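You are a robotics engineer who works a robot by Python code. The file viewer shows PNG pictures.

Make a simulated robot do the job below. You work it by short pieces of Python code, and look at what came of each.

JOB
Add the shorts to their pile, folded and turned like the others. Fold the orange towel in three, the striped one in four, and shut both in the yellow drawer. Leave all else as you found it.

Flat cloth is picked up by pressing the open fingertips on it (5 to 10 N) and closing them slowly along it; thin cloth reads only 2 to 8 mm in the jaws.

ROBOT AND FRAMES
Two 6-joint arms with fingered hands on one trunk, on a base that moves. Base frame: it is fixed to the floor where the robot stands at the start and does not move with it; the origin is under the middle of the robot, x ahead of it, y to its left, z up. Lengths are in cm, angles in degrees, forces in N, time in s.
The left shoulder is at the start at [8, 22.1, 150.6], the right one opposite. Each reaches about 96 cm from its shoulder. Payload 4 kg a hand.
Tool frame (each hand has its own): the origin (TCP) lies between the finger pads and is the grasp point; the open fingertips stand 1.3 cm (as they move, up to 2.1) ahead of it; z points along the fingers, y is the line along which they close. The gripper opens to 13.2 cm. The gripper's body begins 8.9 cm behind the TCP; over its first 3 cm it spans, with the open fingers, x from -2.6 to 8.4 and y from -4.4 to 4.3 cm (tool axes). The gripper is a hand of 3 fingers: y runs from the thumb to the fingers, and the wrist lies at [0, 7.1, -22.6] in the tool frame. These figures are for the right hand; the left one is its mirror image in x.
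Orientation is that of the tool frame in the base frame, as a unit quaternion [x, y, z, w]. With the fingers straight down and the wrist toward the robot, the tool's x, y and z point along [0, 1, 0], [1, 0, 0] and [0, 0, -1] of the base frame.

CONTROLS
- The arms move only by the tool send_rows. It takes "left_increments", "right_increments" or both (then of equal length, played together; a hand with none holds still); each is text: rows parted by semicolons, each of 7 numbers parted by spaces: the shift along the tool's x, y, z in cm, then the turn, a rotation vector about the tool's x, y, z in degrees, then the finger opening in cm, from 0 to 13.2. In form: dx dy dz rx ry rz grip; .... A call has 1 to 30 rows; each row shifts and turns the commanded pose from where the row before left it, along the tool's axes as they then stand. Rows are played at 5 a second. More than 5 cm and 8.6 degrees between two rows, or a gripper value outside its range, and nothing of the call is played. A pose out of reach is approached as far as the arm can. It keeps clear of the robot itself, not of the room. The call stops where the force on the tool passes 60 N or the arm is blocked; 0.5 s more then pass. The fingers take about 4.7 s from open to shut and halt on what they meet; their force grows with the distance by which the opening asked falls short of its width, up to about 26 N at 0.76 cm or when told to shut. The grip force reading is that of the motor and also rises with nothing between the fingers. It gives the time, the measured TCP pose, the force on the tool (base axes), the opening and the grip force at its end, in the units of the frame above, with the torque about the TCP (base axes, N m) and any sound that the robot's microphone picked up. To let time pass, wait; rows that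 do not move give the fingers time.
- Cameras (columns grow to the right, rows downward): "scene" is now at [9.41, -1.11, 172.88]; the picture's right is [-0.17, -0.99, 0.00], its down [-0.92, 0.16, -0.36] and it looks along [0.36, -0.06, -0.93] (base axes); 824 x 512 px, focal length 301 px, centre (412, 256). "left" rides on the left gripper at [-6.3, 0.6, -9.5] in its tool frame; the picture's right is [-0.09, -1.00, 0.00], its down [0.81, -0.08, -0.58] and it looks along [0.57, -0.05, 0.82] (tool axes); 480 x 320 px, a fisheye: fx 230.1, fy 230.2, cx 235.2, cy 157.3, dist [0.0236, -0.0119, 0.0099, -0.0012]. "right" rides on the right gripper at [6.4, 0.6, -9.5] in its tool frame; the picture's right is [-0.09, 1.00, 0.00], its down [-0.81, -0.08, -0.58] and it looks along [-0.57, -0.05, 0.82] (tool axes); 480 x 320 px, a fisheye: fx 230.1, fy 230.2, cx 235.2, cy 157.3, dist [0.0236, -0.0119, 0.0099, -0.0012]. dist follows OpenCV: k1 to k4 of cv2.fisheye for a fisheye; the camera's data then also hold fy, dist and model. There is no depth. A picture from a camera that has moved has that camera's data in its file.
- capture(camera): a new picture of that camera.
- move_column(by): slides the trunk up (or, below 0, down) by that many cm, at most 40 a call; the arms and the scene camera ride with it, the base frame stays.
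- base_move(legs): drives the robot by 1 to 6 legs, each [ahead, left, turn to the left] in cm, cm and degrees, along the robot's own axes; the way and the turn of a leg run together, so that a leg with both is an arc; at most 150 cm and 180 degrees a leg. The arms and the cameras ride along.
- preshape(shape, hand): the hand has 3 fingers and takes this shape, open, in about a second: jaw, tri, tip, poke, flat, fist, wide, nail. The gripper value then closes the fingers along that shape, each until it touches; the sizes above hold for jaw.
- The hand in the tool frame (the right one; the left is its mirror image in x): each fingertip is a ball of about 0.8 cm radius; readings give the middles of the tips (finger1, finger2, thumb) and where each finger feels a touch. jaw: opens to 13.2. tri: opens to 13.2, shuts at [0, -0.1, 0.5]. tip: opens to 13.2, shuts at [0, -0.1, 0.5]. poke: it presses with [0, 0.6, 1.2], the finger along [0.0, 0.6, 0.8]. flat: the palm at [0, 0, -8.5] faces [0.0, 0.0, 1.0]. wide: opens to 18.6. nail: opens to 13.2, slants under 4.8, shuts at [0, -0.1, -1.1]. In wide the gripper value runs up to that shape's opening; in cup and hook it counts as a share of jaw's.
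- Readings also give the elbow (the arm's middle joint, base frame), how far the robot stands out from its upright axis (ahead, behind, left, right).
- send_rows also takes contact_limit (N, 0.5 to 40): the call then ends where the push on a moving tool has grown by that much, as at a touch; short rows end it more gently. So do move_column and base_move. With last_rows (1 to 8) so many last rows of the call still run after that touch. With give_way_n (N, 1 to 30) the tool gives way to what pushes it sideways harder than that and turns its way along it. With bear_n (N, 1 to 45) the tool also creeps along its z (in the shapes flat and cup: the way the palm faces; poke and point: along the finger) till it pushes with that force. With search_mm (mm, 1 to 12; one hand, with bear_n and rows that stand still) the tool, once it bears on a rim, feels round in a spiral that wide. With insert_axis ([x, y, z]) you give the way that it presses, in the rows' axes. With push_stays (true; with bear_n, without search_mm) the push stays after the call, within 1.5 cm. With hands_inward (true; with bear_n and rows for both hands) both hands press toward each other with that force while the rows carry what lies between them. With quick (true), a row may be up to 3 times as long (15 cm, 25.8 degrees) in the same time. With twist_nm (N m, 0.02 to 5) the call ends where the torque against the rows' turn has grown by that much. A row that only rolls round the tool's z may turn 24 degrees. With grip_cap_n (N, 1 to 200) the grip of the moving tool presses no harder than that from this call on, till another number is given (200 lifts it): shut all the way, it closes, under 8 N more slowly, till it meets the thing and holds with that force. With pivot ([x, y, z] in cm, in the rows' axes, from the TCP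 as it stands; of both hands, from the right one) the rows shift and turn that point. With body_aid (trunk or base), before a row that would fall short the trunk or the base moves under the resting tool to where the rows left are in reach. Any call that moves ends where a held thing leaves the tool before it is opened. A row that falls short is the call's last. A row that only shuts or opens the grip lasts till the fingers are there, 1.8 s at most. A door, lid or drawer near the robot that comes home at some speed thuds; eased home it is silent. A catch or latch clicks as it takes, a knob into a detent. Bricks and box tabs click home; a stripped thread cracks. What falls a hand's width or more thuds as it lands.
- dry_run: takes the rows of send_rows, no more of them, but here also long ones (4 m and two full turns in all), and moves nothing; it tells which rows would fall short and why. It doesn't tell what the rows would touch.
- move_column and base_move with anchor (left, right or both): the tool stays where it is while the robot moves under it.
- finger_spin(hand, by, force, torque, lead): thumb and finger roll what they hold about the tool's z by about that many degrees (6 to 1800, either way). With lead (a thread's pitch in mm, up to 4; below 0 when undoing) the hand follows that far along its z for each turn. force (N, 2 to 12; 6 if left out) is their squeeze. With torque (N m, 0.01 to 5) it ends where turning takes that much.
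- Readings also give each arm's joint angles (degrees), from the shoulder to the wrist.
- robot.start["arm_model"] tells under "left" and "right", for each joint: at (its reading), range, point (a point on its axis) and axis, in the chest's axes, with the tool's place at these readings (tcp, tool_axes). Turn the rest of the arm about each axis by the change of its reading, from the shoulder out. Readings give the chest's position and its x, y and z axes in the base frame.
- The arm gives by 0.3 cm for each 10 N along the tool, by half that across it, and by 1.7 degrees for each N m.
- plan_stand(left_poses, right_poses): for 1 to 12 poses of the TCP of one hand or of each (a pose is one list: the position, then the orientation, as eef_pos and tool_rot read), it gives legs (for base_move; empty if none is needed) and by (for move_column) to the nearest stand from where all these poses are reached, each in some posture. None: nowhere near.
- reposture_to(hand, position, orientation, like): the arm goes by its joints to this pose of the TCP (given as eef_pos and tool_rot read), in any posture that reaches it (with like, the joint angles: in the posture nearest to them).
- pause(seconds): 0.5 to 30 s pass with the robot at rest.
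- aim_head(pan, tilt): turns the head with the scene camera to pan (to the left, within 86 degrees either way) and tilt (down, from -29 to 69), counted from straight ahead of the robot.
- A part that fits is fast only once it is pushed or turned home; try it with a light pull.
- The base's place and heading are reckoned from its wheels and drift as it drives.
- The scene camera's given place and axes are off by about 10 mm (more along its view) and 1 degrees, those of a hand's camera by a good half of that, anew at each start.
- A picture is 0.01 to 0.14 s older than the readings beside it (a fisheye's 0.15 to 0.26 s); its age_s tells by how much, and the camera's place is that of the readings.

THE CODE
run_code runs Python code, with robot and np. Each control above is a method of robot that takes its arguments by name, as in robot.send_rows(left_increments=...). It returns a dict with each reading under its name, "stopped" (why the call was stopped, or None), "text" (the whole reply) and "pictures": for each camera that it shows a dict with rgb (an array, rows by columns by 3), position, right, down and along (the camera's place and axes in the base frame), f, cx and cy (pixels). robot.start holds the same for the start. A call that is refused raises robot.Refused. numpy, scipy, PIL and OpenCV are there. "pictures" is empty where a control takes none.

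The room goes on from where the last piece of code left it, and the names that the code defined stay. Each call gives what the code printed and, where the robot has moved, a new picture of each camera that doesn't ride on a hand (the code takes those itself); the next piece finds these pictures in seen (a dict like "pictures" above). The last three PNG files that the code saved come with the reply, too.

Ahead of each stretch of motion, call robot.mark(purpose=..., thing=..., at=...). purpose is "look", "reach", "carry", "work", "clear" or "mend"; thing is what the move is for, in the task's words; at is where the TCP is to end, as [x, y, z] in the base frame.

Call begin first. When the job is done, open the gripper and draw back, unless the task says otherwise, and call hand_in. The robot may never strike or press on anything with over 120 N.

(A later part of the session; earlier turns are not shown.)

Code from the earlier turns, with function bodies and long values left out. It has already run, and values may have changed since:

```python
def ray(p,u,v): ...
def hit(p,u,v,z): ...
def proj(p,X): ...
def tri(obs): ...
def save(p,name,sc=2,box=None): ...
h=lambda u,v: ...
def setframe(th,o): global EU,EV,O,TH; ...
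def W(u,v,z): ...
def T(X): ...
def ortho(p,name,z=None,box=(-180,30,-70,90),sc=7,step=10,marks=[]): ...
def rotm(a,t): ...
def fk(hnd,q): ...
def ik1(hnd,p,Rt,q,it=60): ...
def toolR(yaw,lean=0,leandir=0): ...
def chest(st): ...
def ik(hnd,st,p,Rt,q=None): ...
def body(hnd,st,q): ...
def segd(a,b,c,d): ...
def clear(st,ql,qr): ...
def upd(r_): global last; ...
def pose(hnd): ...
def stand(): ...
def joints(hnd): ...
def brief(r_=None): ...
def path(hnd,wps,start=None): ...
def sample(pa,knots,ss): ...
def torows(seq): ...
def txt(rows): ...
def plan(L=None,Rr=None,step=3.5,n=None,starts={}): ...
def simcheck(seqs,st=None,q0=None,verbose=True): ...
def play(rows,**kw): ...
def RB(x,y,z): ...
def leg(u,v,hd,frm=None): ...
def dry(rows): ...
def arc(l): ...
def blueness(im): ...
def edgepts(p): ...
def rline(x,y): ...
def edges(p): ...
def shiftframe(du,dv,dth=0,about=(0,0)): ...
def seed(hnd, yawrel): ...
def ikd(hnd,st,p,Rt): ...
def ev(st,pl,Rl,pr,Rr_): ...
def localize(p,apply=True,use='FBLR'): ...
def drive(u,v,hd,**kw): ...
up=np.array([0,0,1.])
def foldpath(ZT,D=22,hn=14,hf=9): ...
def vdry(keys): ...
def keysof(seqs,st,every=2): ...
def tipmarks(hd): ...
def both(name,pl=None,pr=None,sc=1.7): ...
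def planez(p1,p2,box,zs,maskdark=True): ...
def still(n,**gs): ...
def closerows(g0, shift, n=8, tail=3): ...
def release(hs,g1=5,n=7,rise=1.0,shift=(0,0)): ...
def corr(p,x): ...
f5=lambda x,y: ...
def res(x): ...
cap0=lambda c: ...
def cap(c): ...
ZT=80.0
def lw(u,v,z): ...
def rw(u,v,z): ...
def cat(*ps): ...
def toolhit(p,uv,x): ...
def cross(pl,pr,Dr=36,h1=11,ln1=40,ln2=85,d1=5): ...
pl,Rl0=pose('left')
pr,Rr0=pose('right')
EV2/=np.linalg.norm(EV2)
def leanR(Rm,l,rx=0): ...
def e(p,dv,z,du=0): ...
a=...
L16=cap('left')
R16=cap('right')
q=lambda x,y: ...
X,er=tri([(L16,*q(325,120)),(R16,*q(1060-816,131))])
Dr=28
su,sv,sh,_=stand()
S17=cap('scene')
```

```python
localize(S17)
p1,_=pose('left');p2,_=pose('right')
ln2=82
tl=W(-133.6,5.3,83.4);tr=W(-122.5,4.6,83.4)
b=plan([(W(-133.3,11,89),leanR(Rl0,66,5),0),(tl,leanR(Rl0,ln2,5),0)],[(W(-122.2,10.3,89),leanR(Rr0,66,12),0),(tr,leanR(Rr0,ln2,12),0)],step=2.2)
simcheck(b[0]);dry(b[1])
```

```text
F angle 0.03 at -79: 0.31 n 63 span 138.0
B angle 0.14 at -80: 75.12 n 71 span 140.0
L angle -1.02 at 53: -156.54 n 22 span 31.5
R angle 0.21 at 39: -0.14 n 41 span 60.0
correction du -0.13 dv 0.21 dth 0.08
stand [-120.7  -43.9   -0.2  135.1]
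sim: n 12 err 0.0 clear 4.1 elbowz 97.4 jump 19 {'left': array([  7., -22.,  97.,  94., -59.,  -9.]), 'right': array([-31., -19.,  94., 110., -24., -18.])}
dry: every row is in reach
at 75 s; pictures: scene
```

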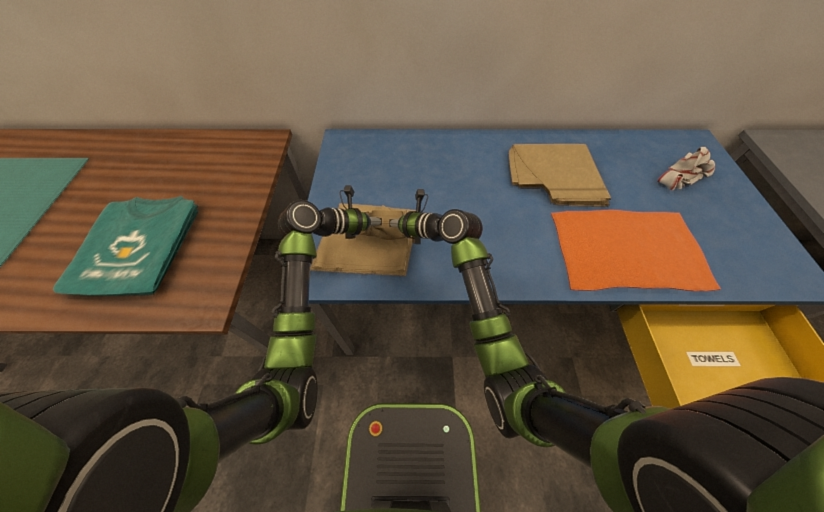

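```python
robot.mark(purpose='work',thing='the waistband of the shorts',at=list(tr))
play(b[1]);brief();both('a.png');S18=cap('scene');save(S18,'b.png',6,(290,190,470,340));ortho(S18,'c.png',z=ZT+1.5,box=(-158,-112,-4,40),sc=20,step=5)
```

```text
t 77.5 stopped None stand [-120.7  -44.2   -0.2  135.1]
  left [-133.56    5.17   83.44] F [3.  2.4 2.9] grip 1.24 26.9 tips [[-1.24, 0.62, 0.22], [1.17, 0.66, 0.27], [-0.01, -1.02, 0.14]] q [  7. -22.  97.  94. -60.  -9.]
  right [-122.57    4.55   83.52] F [-1.4  0.6 -0.7] grip 1.4 25.7 tips [[1.16, 0.62, 0.23], [-1.16, 0.65, 0.16], [0.07, -1.21, 0.12]] q [-31. -19.  95. 108. -24. -16.]
  > left joints allow a turn about the tool's z of: [250.0, -70.0]
  > right joints allow a turn about the tool's z of: [30.0, -290.0]
at 77 s; pictures: scene, a.png, b.png, c.png
```

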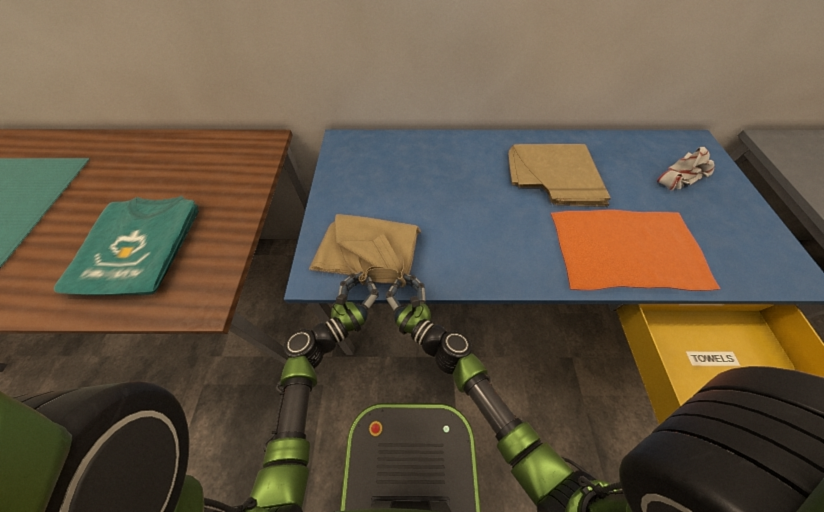

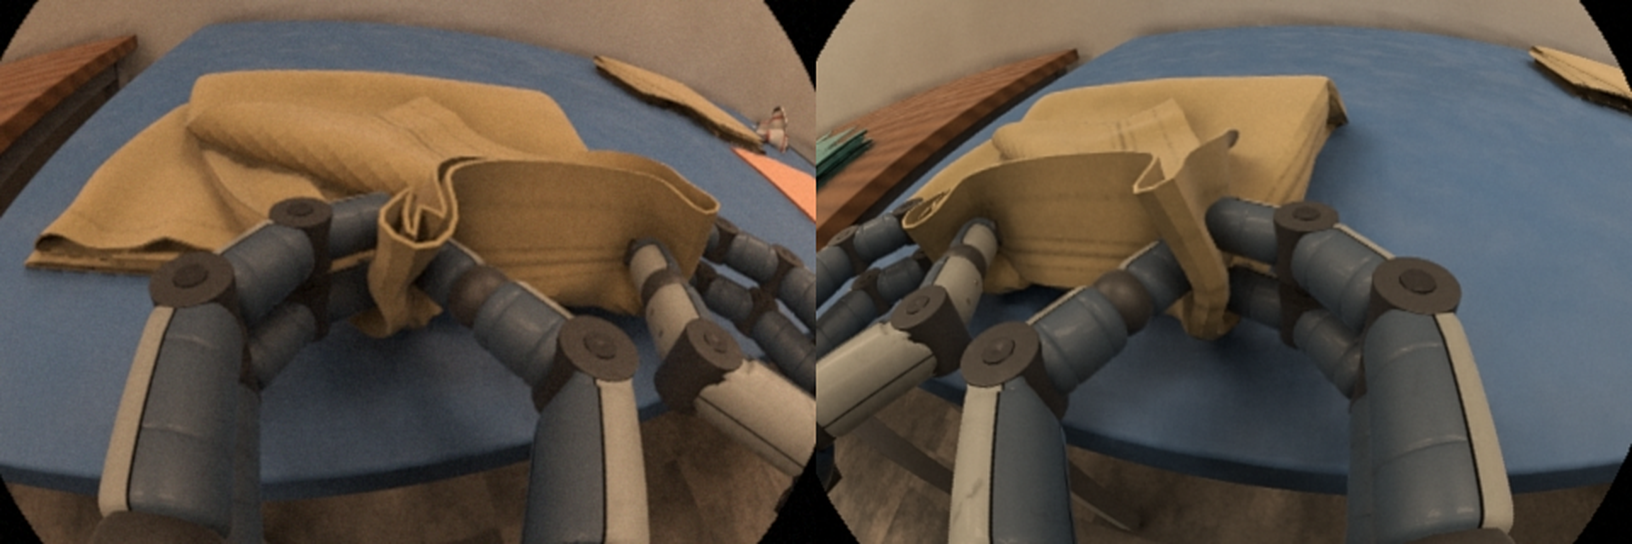

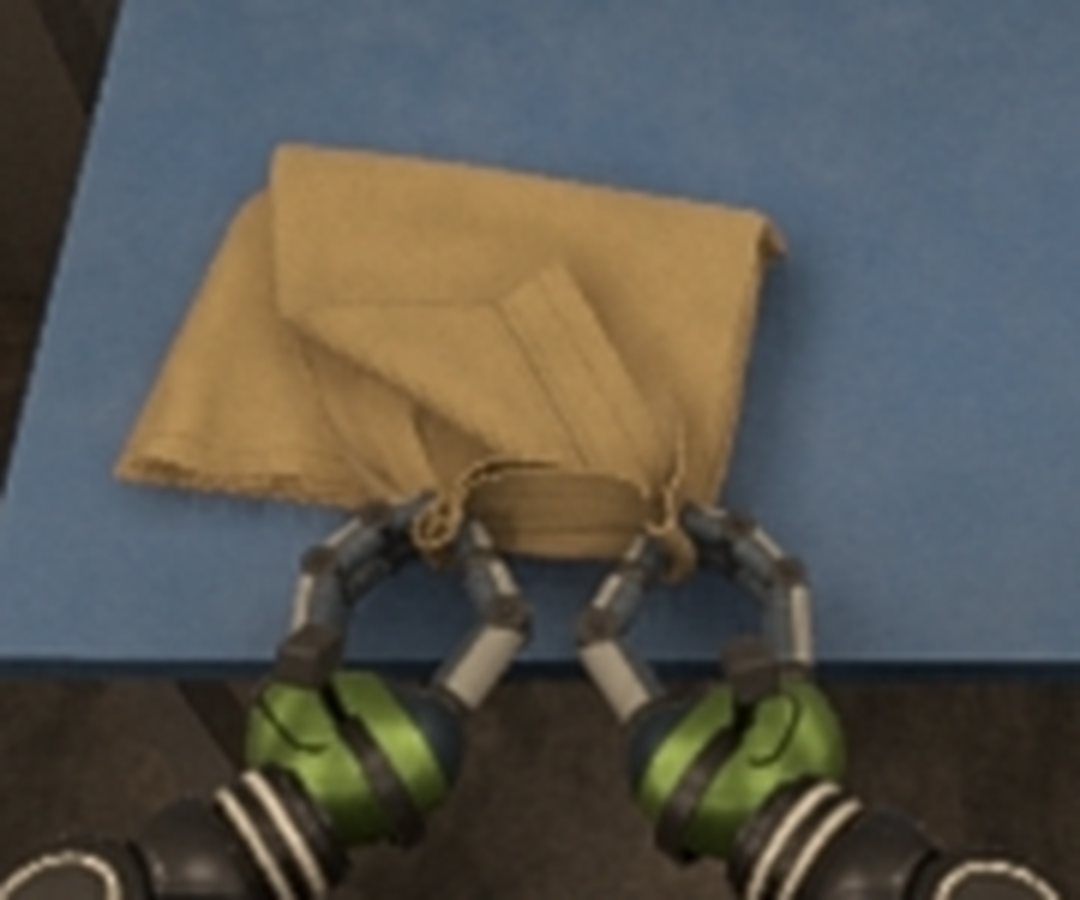

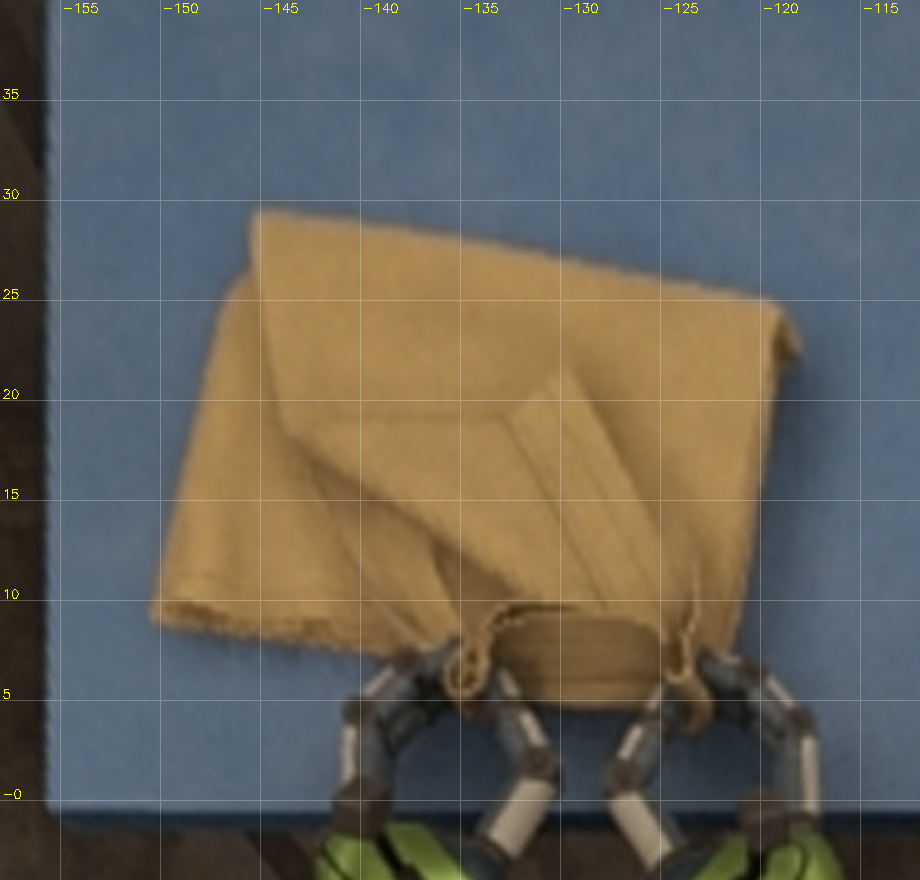

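```python
p1,_=pose('left');p2,_=pose('right')
Ra,Rb=leanR(Rl0,98,5),leanR(Rr0,98,12)
U3=np.r_[EU,0];V3=np.r_[EV,0]
a=plan([(p1-0.6*V3+.2*up,Ra,0)],[(p2-0.4*V3+.2*up,Rb,0)],n=3)
s1={k:v[-1] for k,v in a[0].items()}
s1={k:(v[0],v[1],1.6) for k,v in s1.items()}
b=plan([(s1['left'][0]-2.0*U3-0.8*V3,None,4.6)],[(s1['right'][0]+2.0*U3-0.8*V3,None,4.6)],n=6,starts=s1)
s2={k:v[-1] for k,v in b[0].items()}
c=plan([(s2['left'][0]-1.5*U3-5*V3+1*up,leanR(Rl0,90,5),4.6)],[(s2['right'][0]+1.5*U3-5*V3+1*up,leanR(Rr0,90,12),4.6)],n=4,starts=s2)
C=cat(a,b,c);simcheck(C[0]);dry(C[1])
```

```text
sim: n 13 err 0.0 clear 4.0 elbowz 98.0 jump 23 {'left': array([ 23., -29.,  98.,  96., -76., -22.]), 'right': array([-31., -28.,  98., 131., -29., -45.])}
dry: left hand would fall short: row 11, 12, 13 (row 11: the arm would meet the robot's body; short by 0.6 cm and 1.0 degrees; the last pose is in reach with the trunk moved by 10.0 cm; with body_aid the robot looks for a place from which the rows are in reach)
at 77 s; pictures: scene
```

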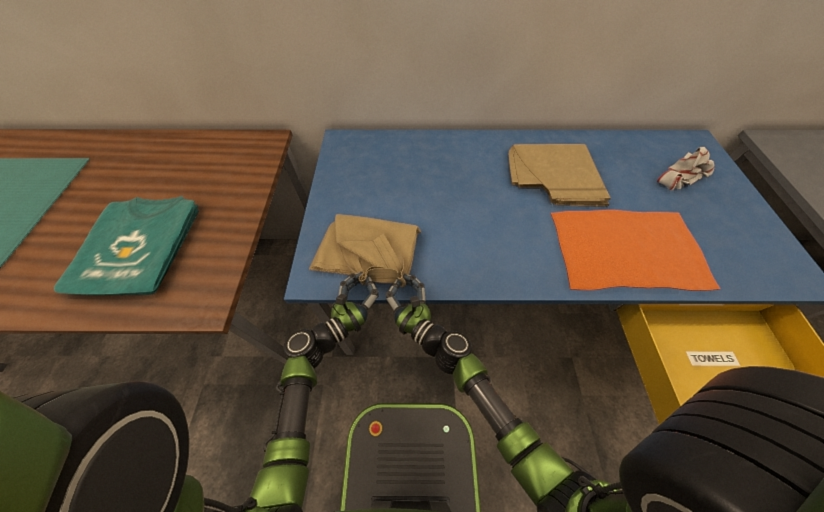

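```python
C=cat(a,b)
robot.mark(purpose='clear',thing='the waistband of the shorts',at=list(s2['right'][0]))
play(C[1]);brief();both('a.png');S19=cap('scene');save(S19,'b.png',6,(290,190,470,340))
```

```text
t 80.3 stopped None stand [-120.7  -44.2   -0.2  135.1]
  left [-135.58    3.86   83.63] F [0.1 2.3 2.5] grip 4.53 0.1 tips [[-1.16, 3.12, 0.51], [1.2, 3.06, 0.58], [0.04, -3.2, 0.37]] q [ 14. -20.  85. 106. -71. -35.]
  right [-120.57    3.39   83.62] F [ 2.6 -0.5 -1.3] grip 4.37 0.1 tips [[1.24, 3.12, 0.46], [-1.25, 2.99, 0.59], [-0.02, -3.27, 0.57]] q [-28. -18.  84. 137. -37. -58.]
  > left joints allow a turn about the tool's z of: [80.0, -70.0]
  > right joints allow a turn about the tool's z of: [40.0, -30.0]
at 80 s; pictures: scene, a.png, b.png
```

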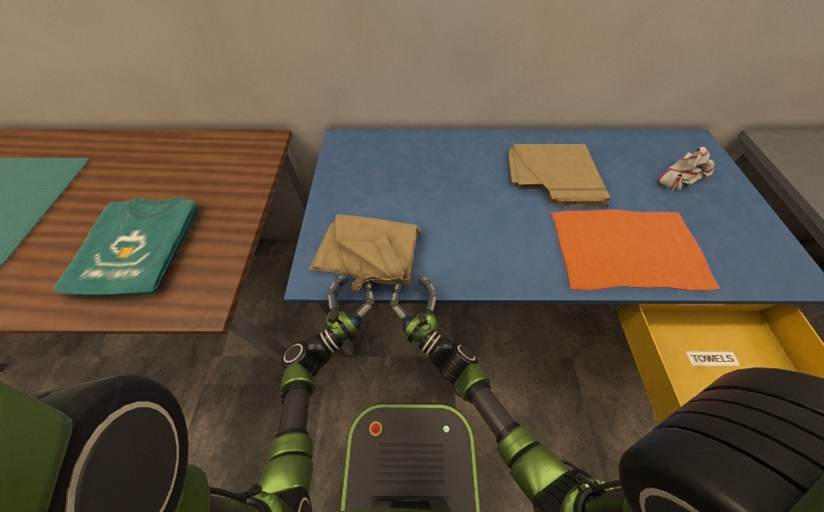

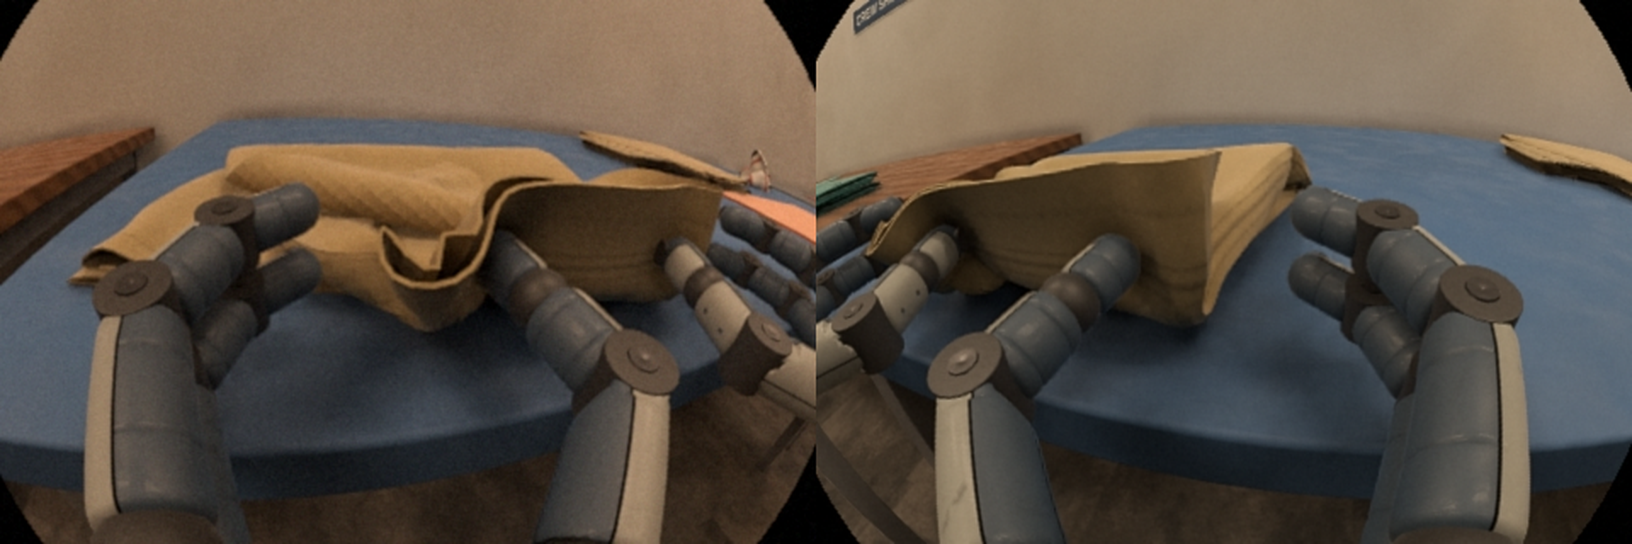

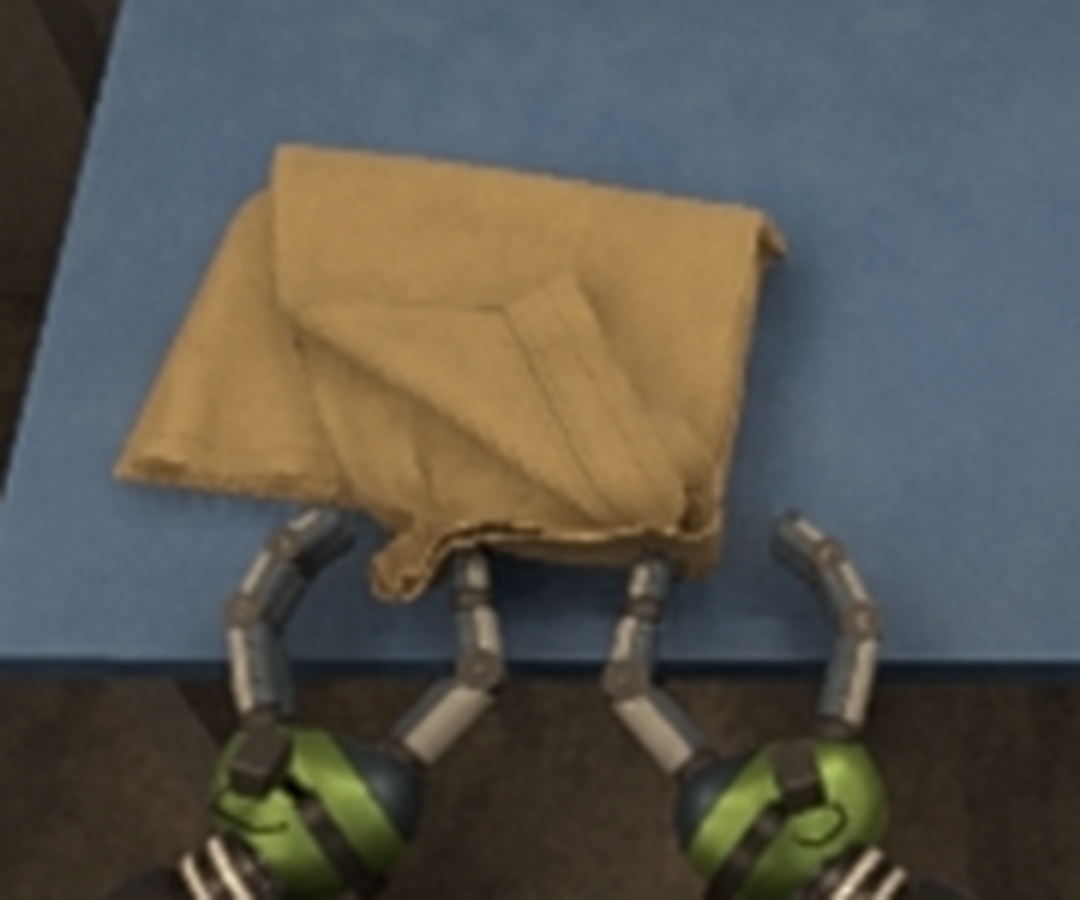

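```python
p1,_=pose('left');p2,_=pose('right')
for l,rx,du in((85,-3,0),(75,-3,0),(85,-10,0)):
    c=plan([(p1+du*U3-5*V3+.3*up,leanR(Rl0,l,rx),4.6)],[(p2+1.5*U3-5*V3+.3*up,leanR(Rr0,l,12),4.6)],n=4)
    simcheck(c[0]);dry(c[1])
```

```text
sim: n 4 err 0.0 clear 8.0 elbowz 98.2 jump 9 {'left': array([  7., -33., 102., 102., -53., -20.]), 'right': array([-31., -28., 100., 123., -26., -33.])}
dry: every row is in reach
sim: n 4 err 0.0 clear 8.0 elbowz 98.2 jump 22 {'left': array([  7., -34., 109.,  88., -50.,  -0.]), 'right': array([-30., -29., 106.,  97., -24.,   0.])}
dry: every row is in reach
sim: n 4 err 0.0 clear 8.0 elbowz 98.2 jump 13 {'left': array([ -5., -34., 103., 115., -36., -29.]), 'right': array([-31., -28., 100., 123., -26., -33.])}
dry: every row is in reach
at 80 s; pictures: scene
```

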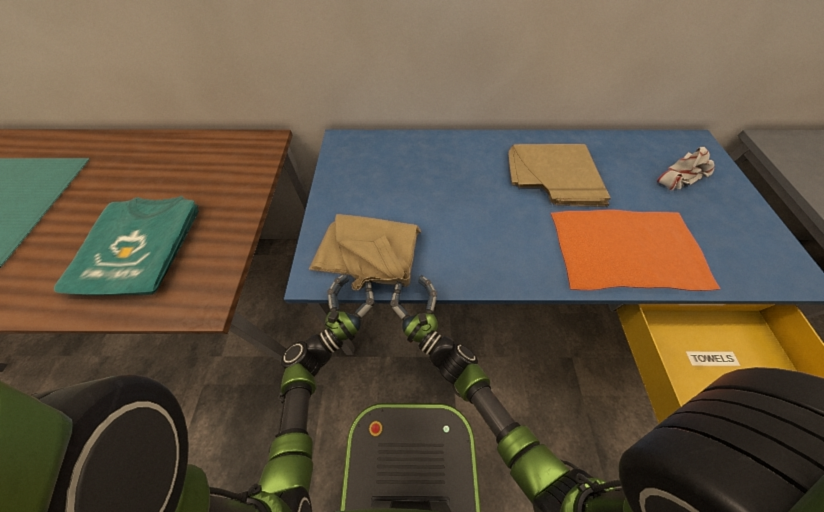

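```python
c=plan([(p1-5.3*V3+.3*up,leanR(Rl0,80,-3),4.6)],[(p2+1.5*U3-5.3*V3+.3*up,leanR(Rr0,80,12),4.6)],n=5)
robot.mark(purpose='clear',thing='the waistband of the shorts',at=list(c[0]['right'][-1][0]))
play(c[1]);brief();L20=cap('left');R20=cap('right');both('a.png',L20,R20);S20=cap('scene');ortho(S20,'c.png',z=83,box=(-156,-112,-6,34),sc=24,step=2)
```

```text
t 81.9 stopped None stand [-120.7  -44.3   -0.2  135.1]
  left [-135.62   -1.47   83.92] F [-0.6  2.2  1.5] grip 4.53 0.1 tips [[-1.16, 3.12, 0.51], [1.2, 3.06, 0.58], [0.04, -3.2, 0.37]] q [  7. -34. 106.  96. -51. -12.]
  right [-119.06   -1.95   83.94] F [ 2.1  0.  -0.7] grip 4.37 0.0 tips [[1.24, 3.12, 0.46], [-1.25, 2.99, 0.59], [-0.02, -3.27, 0.57]] q [-32. -30. 104. 112. -23. -19.]
  > left joints allow a turn about the tool's z of: [270.0, -60.0]
  > right joints allow a turn about the tool's z of: [30.0, -10.0]
at 82 s; pictures: scene, a.png, c.png
```

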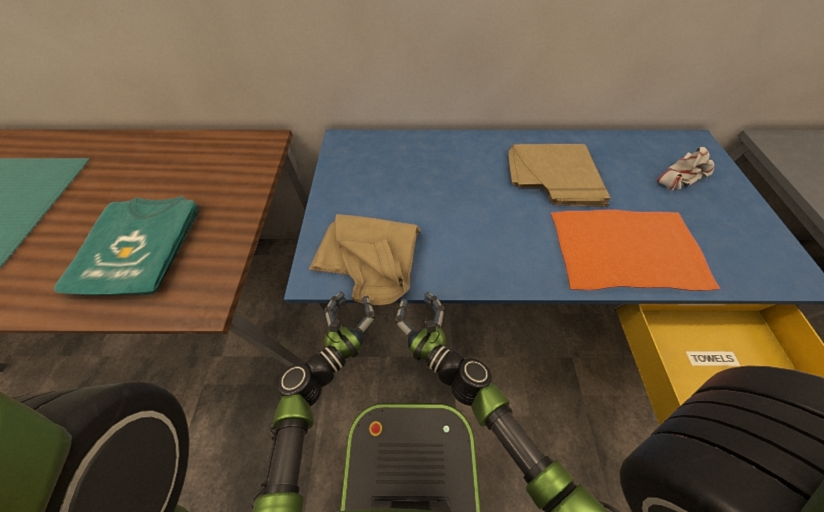

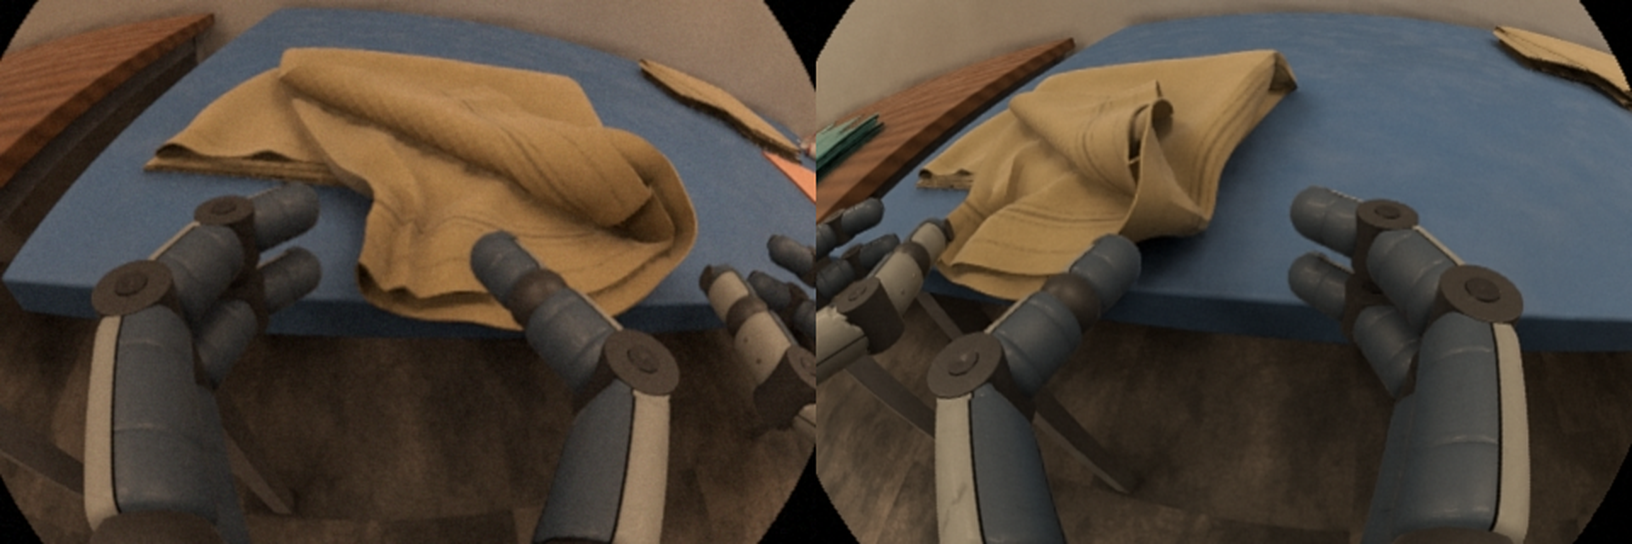

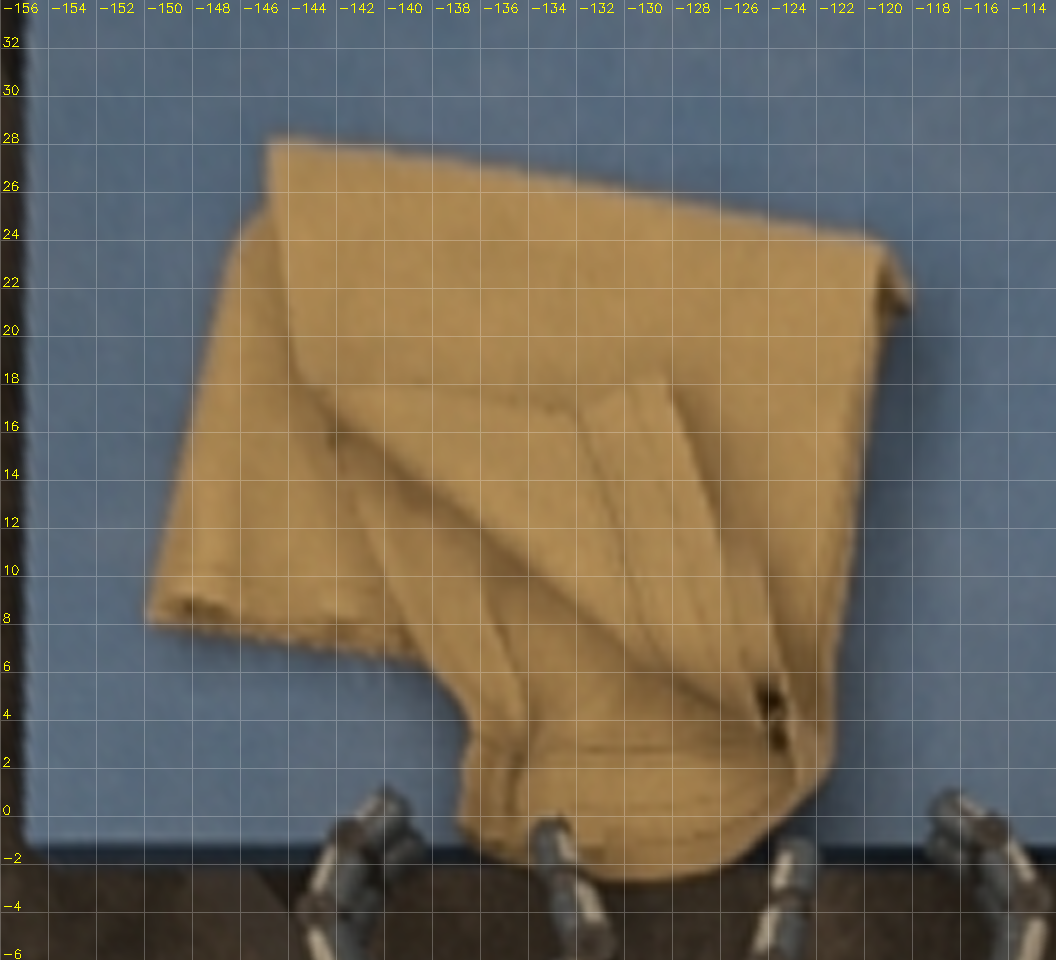

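```python
p1,_=pose('left')
PF=W(-130.6,14.3,87.5)
A=plan([(p1+4*up-0.5*V3,leanR(Rl0,62,-3),4),(W(-133,7,91),toolR(68,22,-20),3.8),(PF,toolR(52),3.6)],None,step=3.5)
w=simcheck(A[0]);dry(A[1])
B=plan([(W(-132,12.3,88),toolR(58,35,-32),0),(W(-135,8,88),toolR(66,70,-24),0),(W(-137,4.6,84.7),toolR(74,95,-16),0)],None,step=2.5,starts={'left':(W(-130.6,14.3,83.3),toolR(52),0)})
simcheck(B[0],None,w[4]);vdry(keysof(A[0],stand(),3)[1:]+keysof(B[0],stand(),2))
```

```text
sim: n 16 err 4.9 clear 9.6 elbowz 97.4 jump 15 {'left': array([  -6.,   29.,   77.,   41., -114.,   76.]), 'right': array([-32., -30., 104., 112., -23., -19.])}
dry: left hand would fall short: row 13, 14, 15, 16 (row 13: joint 5 at its end (1 is at the shoulder); short by 1.6 cm and 6.0 degrees; the last pose is in reach with the trunk moved by 10.0 cm; with body_aid the robot looks for a place from which the rows are in reach)
sim: n 23 err 1.8 clear 12.1 elbowz 97.4 jump 8 {'left': array([ 19., -18.,  88.,  99., -77., -25.]), 'right': array([-32., -30., 104., 112., -23., -19.])}
dry: left hand would fall short: row 5, 6, 7, 8 (row 5: joint 5 at its end (1 is at the shoulder); short by 5.4 cm and 17.0 degrees; another posture of the arm reaches the last pose; with body_aid the robot looks for a place from which the rows are in reach)
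at 82 s; pictures: scene
```

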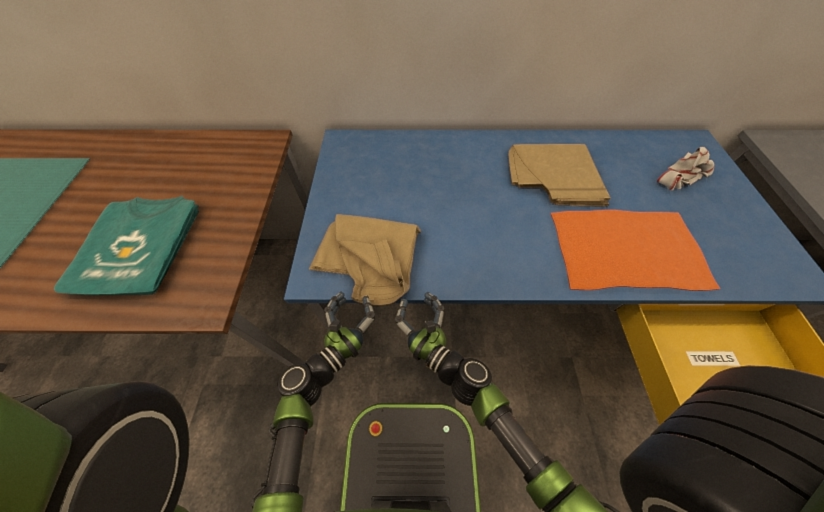

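```python
st=list(stand());st[3]+=9
p1,R1=pose('left');p2,R2_=pose('right')
s0={'left':(p1+9*up,R1,4.6)}
A=plan([(W(-133.5,7,92),toolR(72,30,-15),3.8),(PF,toolR(54),3.6)],None,step=3.5,starts=s0)
w=simcheck(A[0],st)
B=plan([(W(-132,12.3,88),toolR(59,35,-31),0),(W(-135,8,88),toolR(66,70,-24),0),(W(-137,4.6,84.7),toolR(74,95,-16),0)],None,step=2.5,starts={'left':(W(-130.6,14.3,83.3),toolR(54),0)})
simcheck(B[0],st,w[4]);vdry(keysof(A[0],st,3)[1:]+keysof(B[0],st,2))
```

```text
sim: n 15 err 0.0 clear 9.4 elbowz 106.4 jump 13 {'left': array([  -6.,   28.,   64.,   37., -110.,   68.]), 'right': array([-32., -30., 104., 112., -23., -19.])}
sim: n 23 err 0.0 clear 12.3 elbowz 106.4 jump 8 {'left': array([ 19.,  -9.,  62., 102., -80., -42.]), 'right': array([-32., -30., 104., 112., -23., -19.])}
dry: every row is in reach
at 82 s; pictures: scene
```

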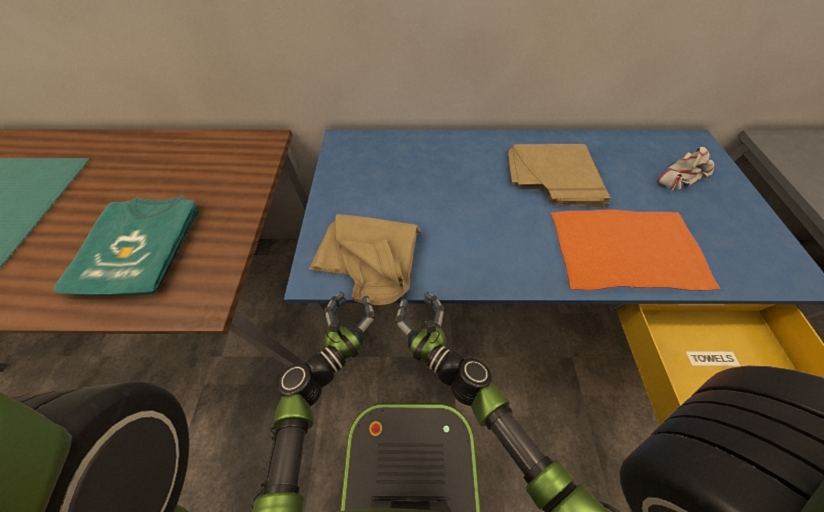

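```python
robot.mark(purpose='mend',thing='the folded-back waist corner of the shorts',at=list(PF))
upd(robot.move_column(by=9))
L21=cap('left');R21=cap('right')
A=plan([(W(-133.5,7,92),toolR(72,30,-15),3.8),(PF,toolR(54),3.6)],None,step=3.5)
play(A[1]);brief();L22=cap('left');R22=cap('right');both('a.png',L22,R22)
ortho(L22,'b.png',z=83.3,box=(-146,-116,0,26),sc=32,step=2,marks=tipmarks('left'))
both('c.png',L21,R21)
```

```text
t 87.0 stopped None stand [-120.6  -44.    -0.2  144.1]
  left [-130.59   14.35   87.52] F [-0.3 -0.4 -0.1] grip 3.68 0.2 tips [[-1.2, 2.61, 0.52], [1.19, 2.59, 0.56], [0.11, -2.74, 0.42]] q [  -6.   28.   65.   36. -110.   68.]
  right [-119.02   -1.93   92.94] F [ 2.2 -1.3 -0.9] grip 4.37 0.0 tips [[1.24, 3.12, 0.46], [-1.25, 2.99, 0.59], [-0.02, -3.27, 0.57]] q [-32. -30. 104. 113. -22. -20.]
  > left joints allow a turn about the tool's z of: [10.0, -100.0]
at 87 s; pictures: scene, a.png, b.png, c.png
```

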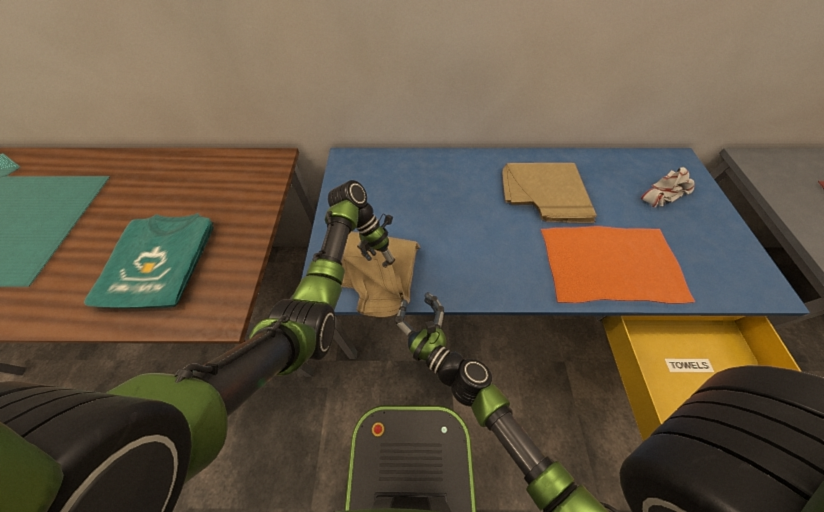

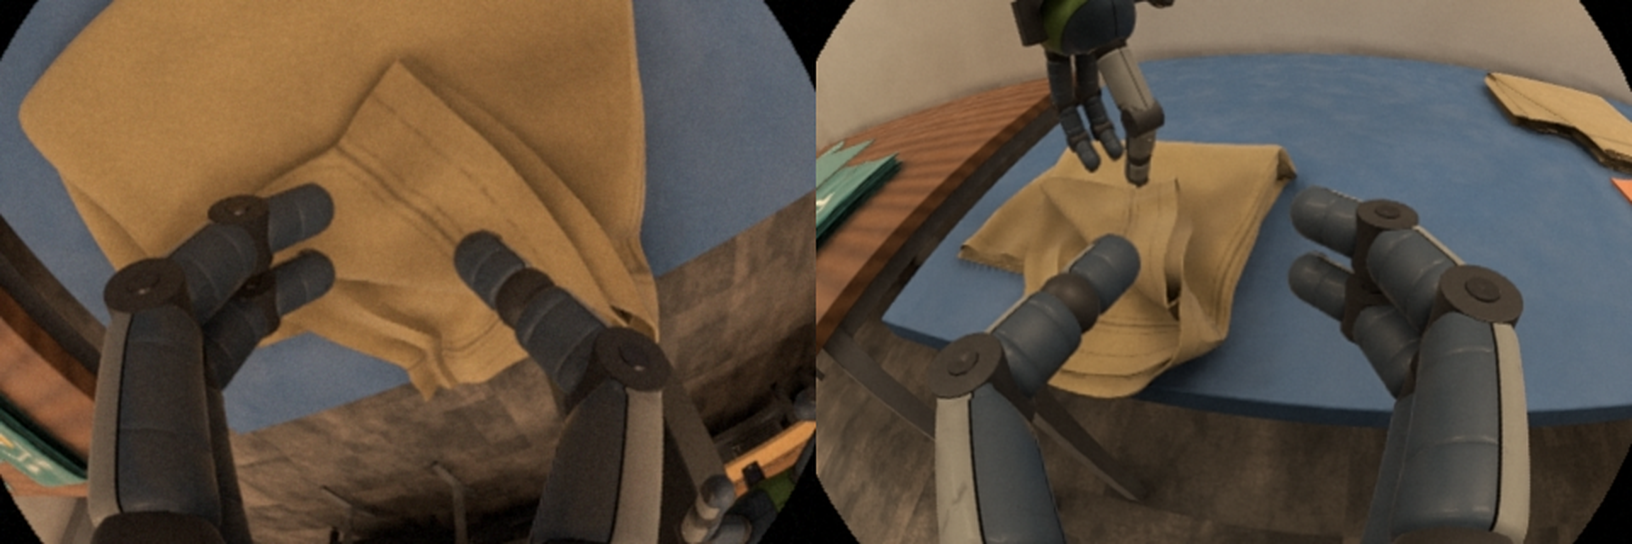

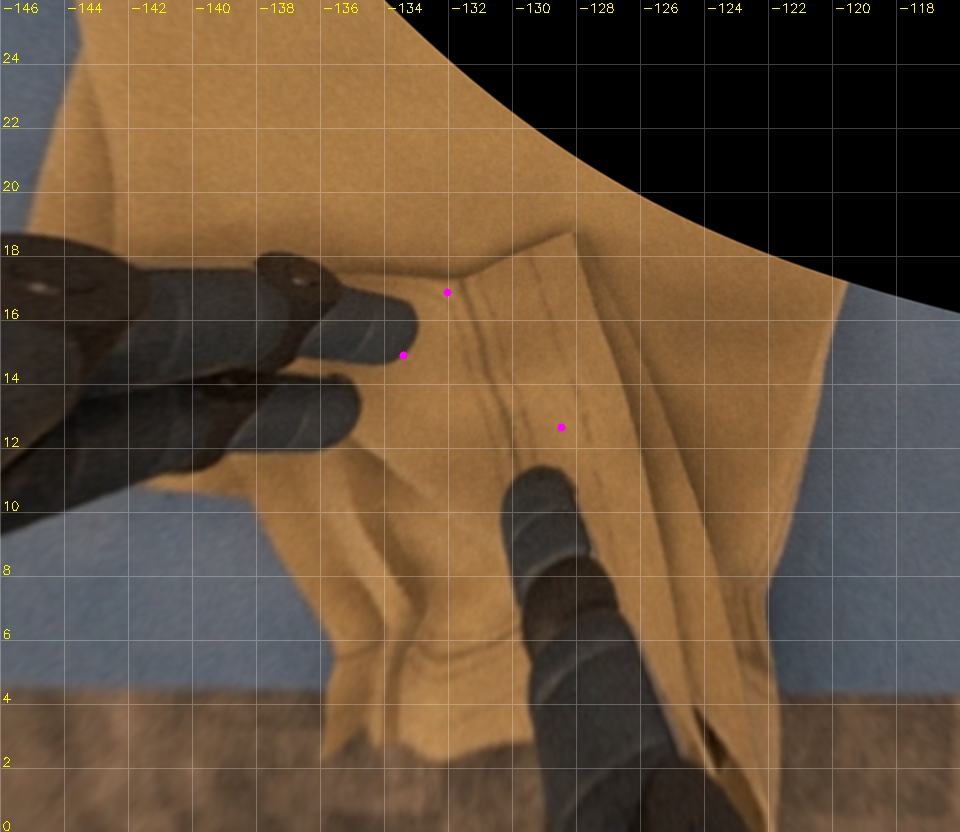

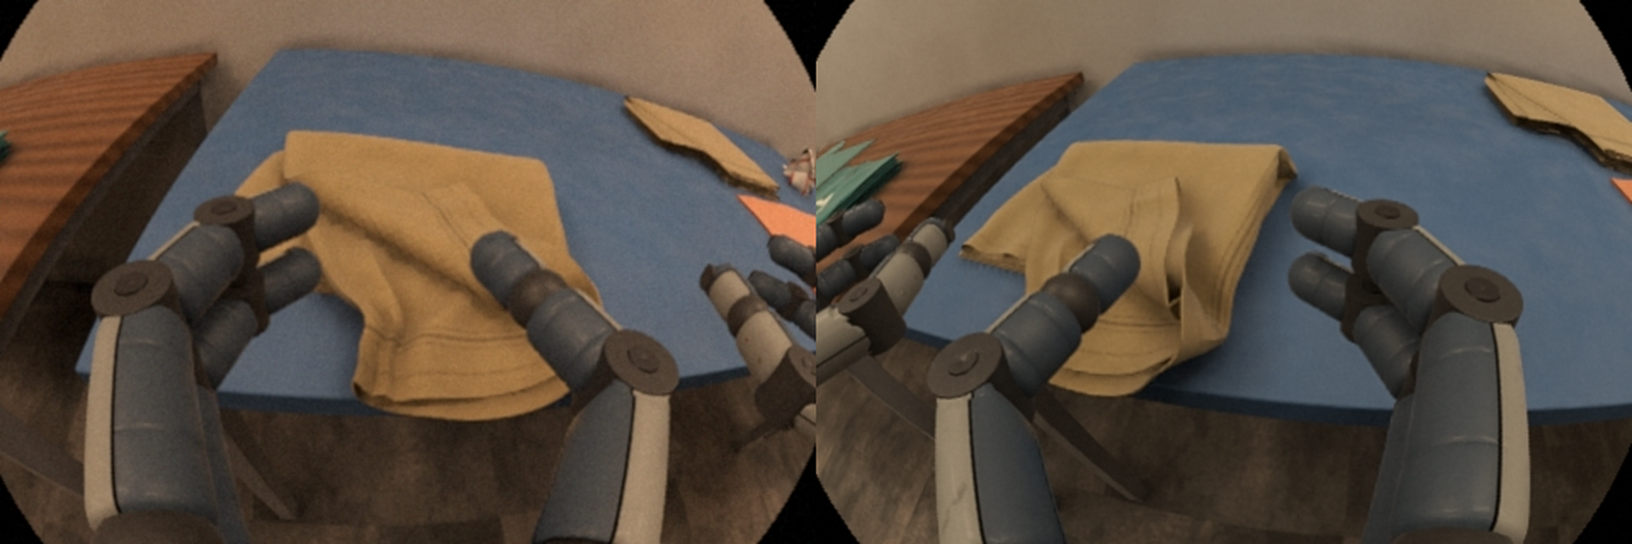

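```python
A=plan([(W(-130.0,14.3,84.2),toolR(54),3.6)],None,n=3)
play(A[1]);play(still(6,left=3.6),bear_n=3.5);brief()
play({'left':closerows(3.6,0,n=7)},bear_n=3.5);brief();both('a.png')
```

```text
t 89.6 stopped None stand [-120.6  -44.    -0.2  144.1]
  left [-130.03   14.32   83.34] F [-0.1 -0.4  0.4] grip 3.68 0.0 tips [[-1.2, 2.61, 0.52], [1.19, 2.59, 0.56], [0.11, -2.74, 0.42]] q [  -7.   28.   56.   36. -104.   63.]
  right [-119.03   -1.93   92.94] F [ 2.2 -1.5 -0.5] grip 4.37 0.0 tips [[1.24, 3.12, 0.46], [-1.25, 2.99, 0.59], [-0.02, -3.27, 0.57]] q [-32. -30. 104. 112. -22. -20.]
  > left joints allow a turn about the tool's z of: [40.0, -100.0]
t 91.0 stopped stopped in row 1 (left hand): the held thing left the tool; the commanded pose is now the measured one stand [-120.6  -44.1   -0.2  144.1]
  left [-129.97   14.33   83.08] F [-0.1  0.3  0.6] grip 3.08 0.0 tips [[-1.2, 2.32, 0.4], [1.19, 2.28, 0.46], [0.04, -2.48, 0.32]] q [  -7.   28.   56.   35. -103.   63.]
  right [-119.02   -1.93   92.94] F [ 1.8 -1.1 -0.8] grip 4.37 0.0 tips [[1.24, 3.12, 0.46], [-1.25, 2.99, 0.59], [-0.02, -3.27, 0.57]] q [-32. -30. 104. 112. -22. -20.]
  > left joints allow a turn about the tool's z of: [50.0, -100.0]
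  > stopped in row 1 (left hand): the held thing left the tool; the commanded pose is now the measured one
at 91 s; pictures: scene, a.png
```

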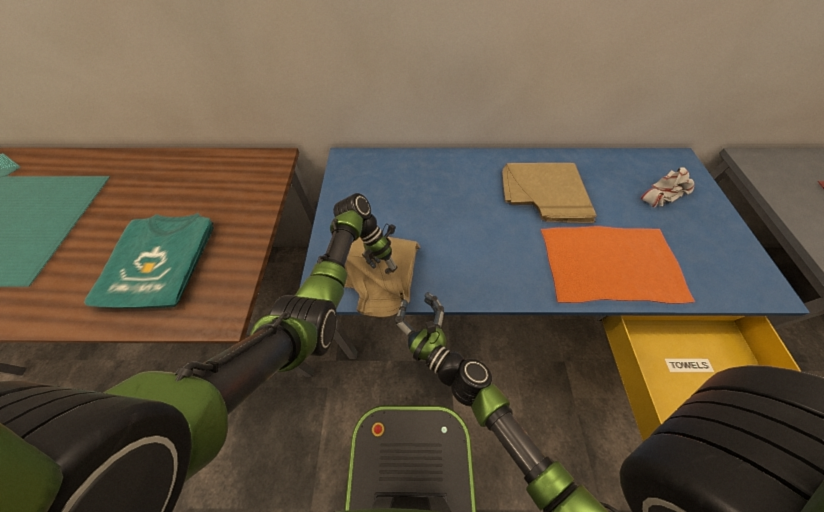

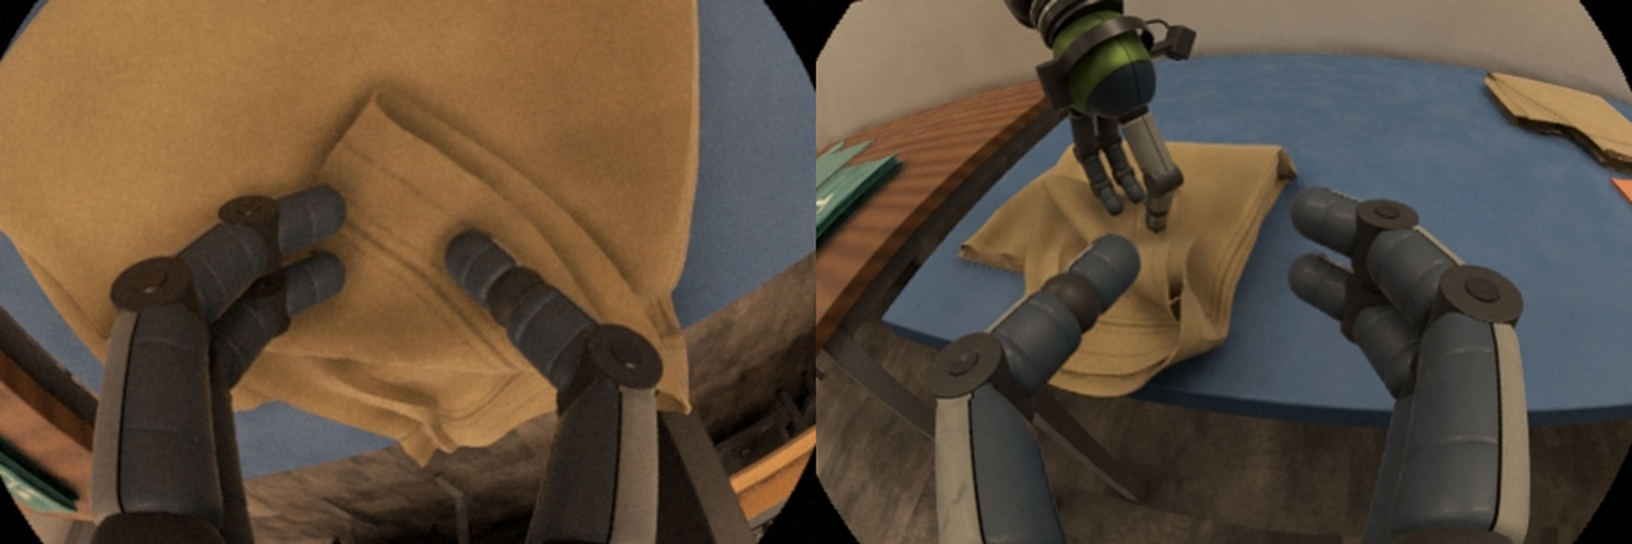

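```python
play(still(8,left=3.7),bear_n=4.5);brief()
```

```text
t 93.2 stopped None stand [-120.6  -44.1   -0.2  144.1]
  left [-130.01   14.34   82.55] F [-1.3  0.1  3.3] grip 2.78 1.0 tips [[-1.21, 2.27, 0.54], [1.2, 2.04, 0.5], [-0.02, -2.25, 0.37]] q [  -7.   29.   54.   35. -102.   62.]
  right [-119.03   -1.94   92.94] F [ 1.9 -1.3 -0.7] grip 4.37 0.1 tips [[1.24, 3.12, 0.46], [-1.25, 2.99, 0.59], [-0.02, -3.27, 0.57]] q [-32. -30. 104. 112. -23. -20.]
  > left joints allow a turn about the tool's z of: [240.0, -100.0]
at 93 s; pictures: scene
```

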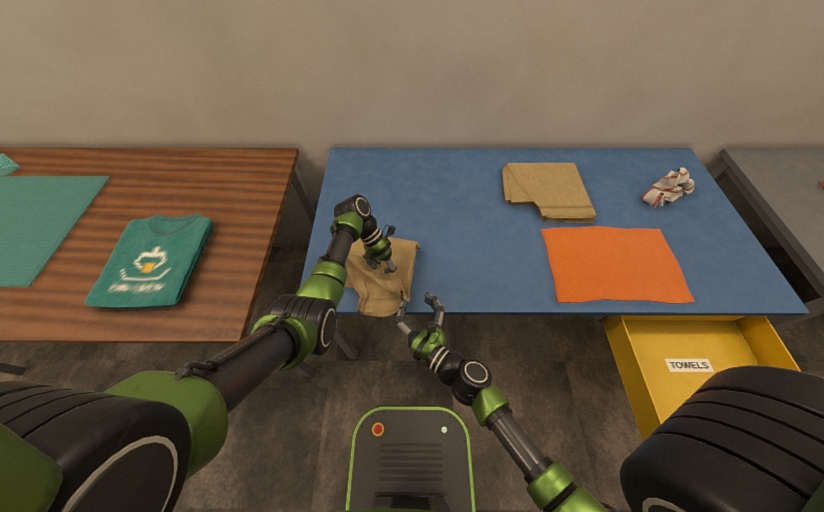

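```python
play({'left':closerows(2.9,0,n=6)},bear_n=4);brief();both('a.png')
```

```text
t 97.3 stopped None stand [-120.6  -44.1   -0.2  144.1]
  left [-129.99   14.35   82.56] F [-0.1 -0.   3.7] grip 0.0 26.0 tips [[-1.22, 0.62, 0.46], [1.2, 0.43, 0.61], [0.07, -0.81, 0.4]] q [  -7.   29.   54.   35. -102.   62.]
  right [-119.     -1.95   92.94] F [ 2.1 -1.4 -0.9] grip 4.37 0.0 tips [[1.24, 3.12, 0.46], [-1.25, 2.99, 0.59], [-0.02, -3.27, 0.57]] q [-32. -30. 104. 112. -23. -20.]
  > left joints allow a turn about the tool's z of: [240.0, -100.0]
at 97 s; pictures: scene, a.png
```

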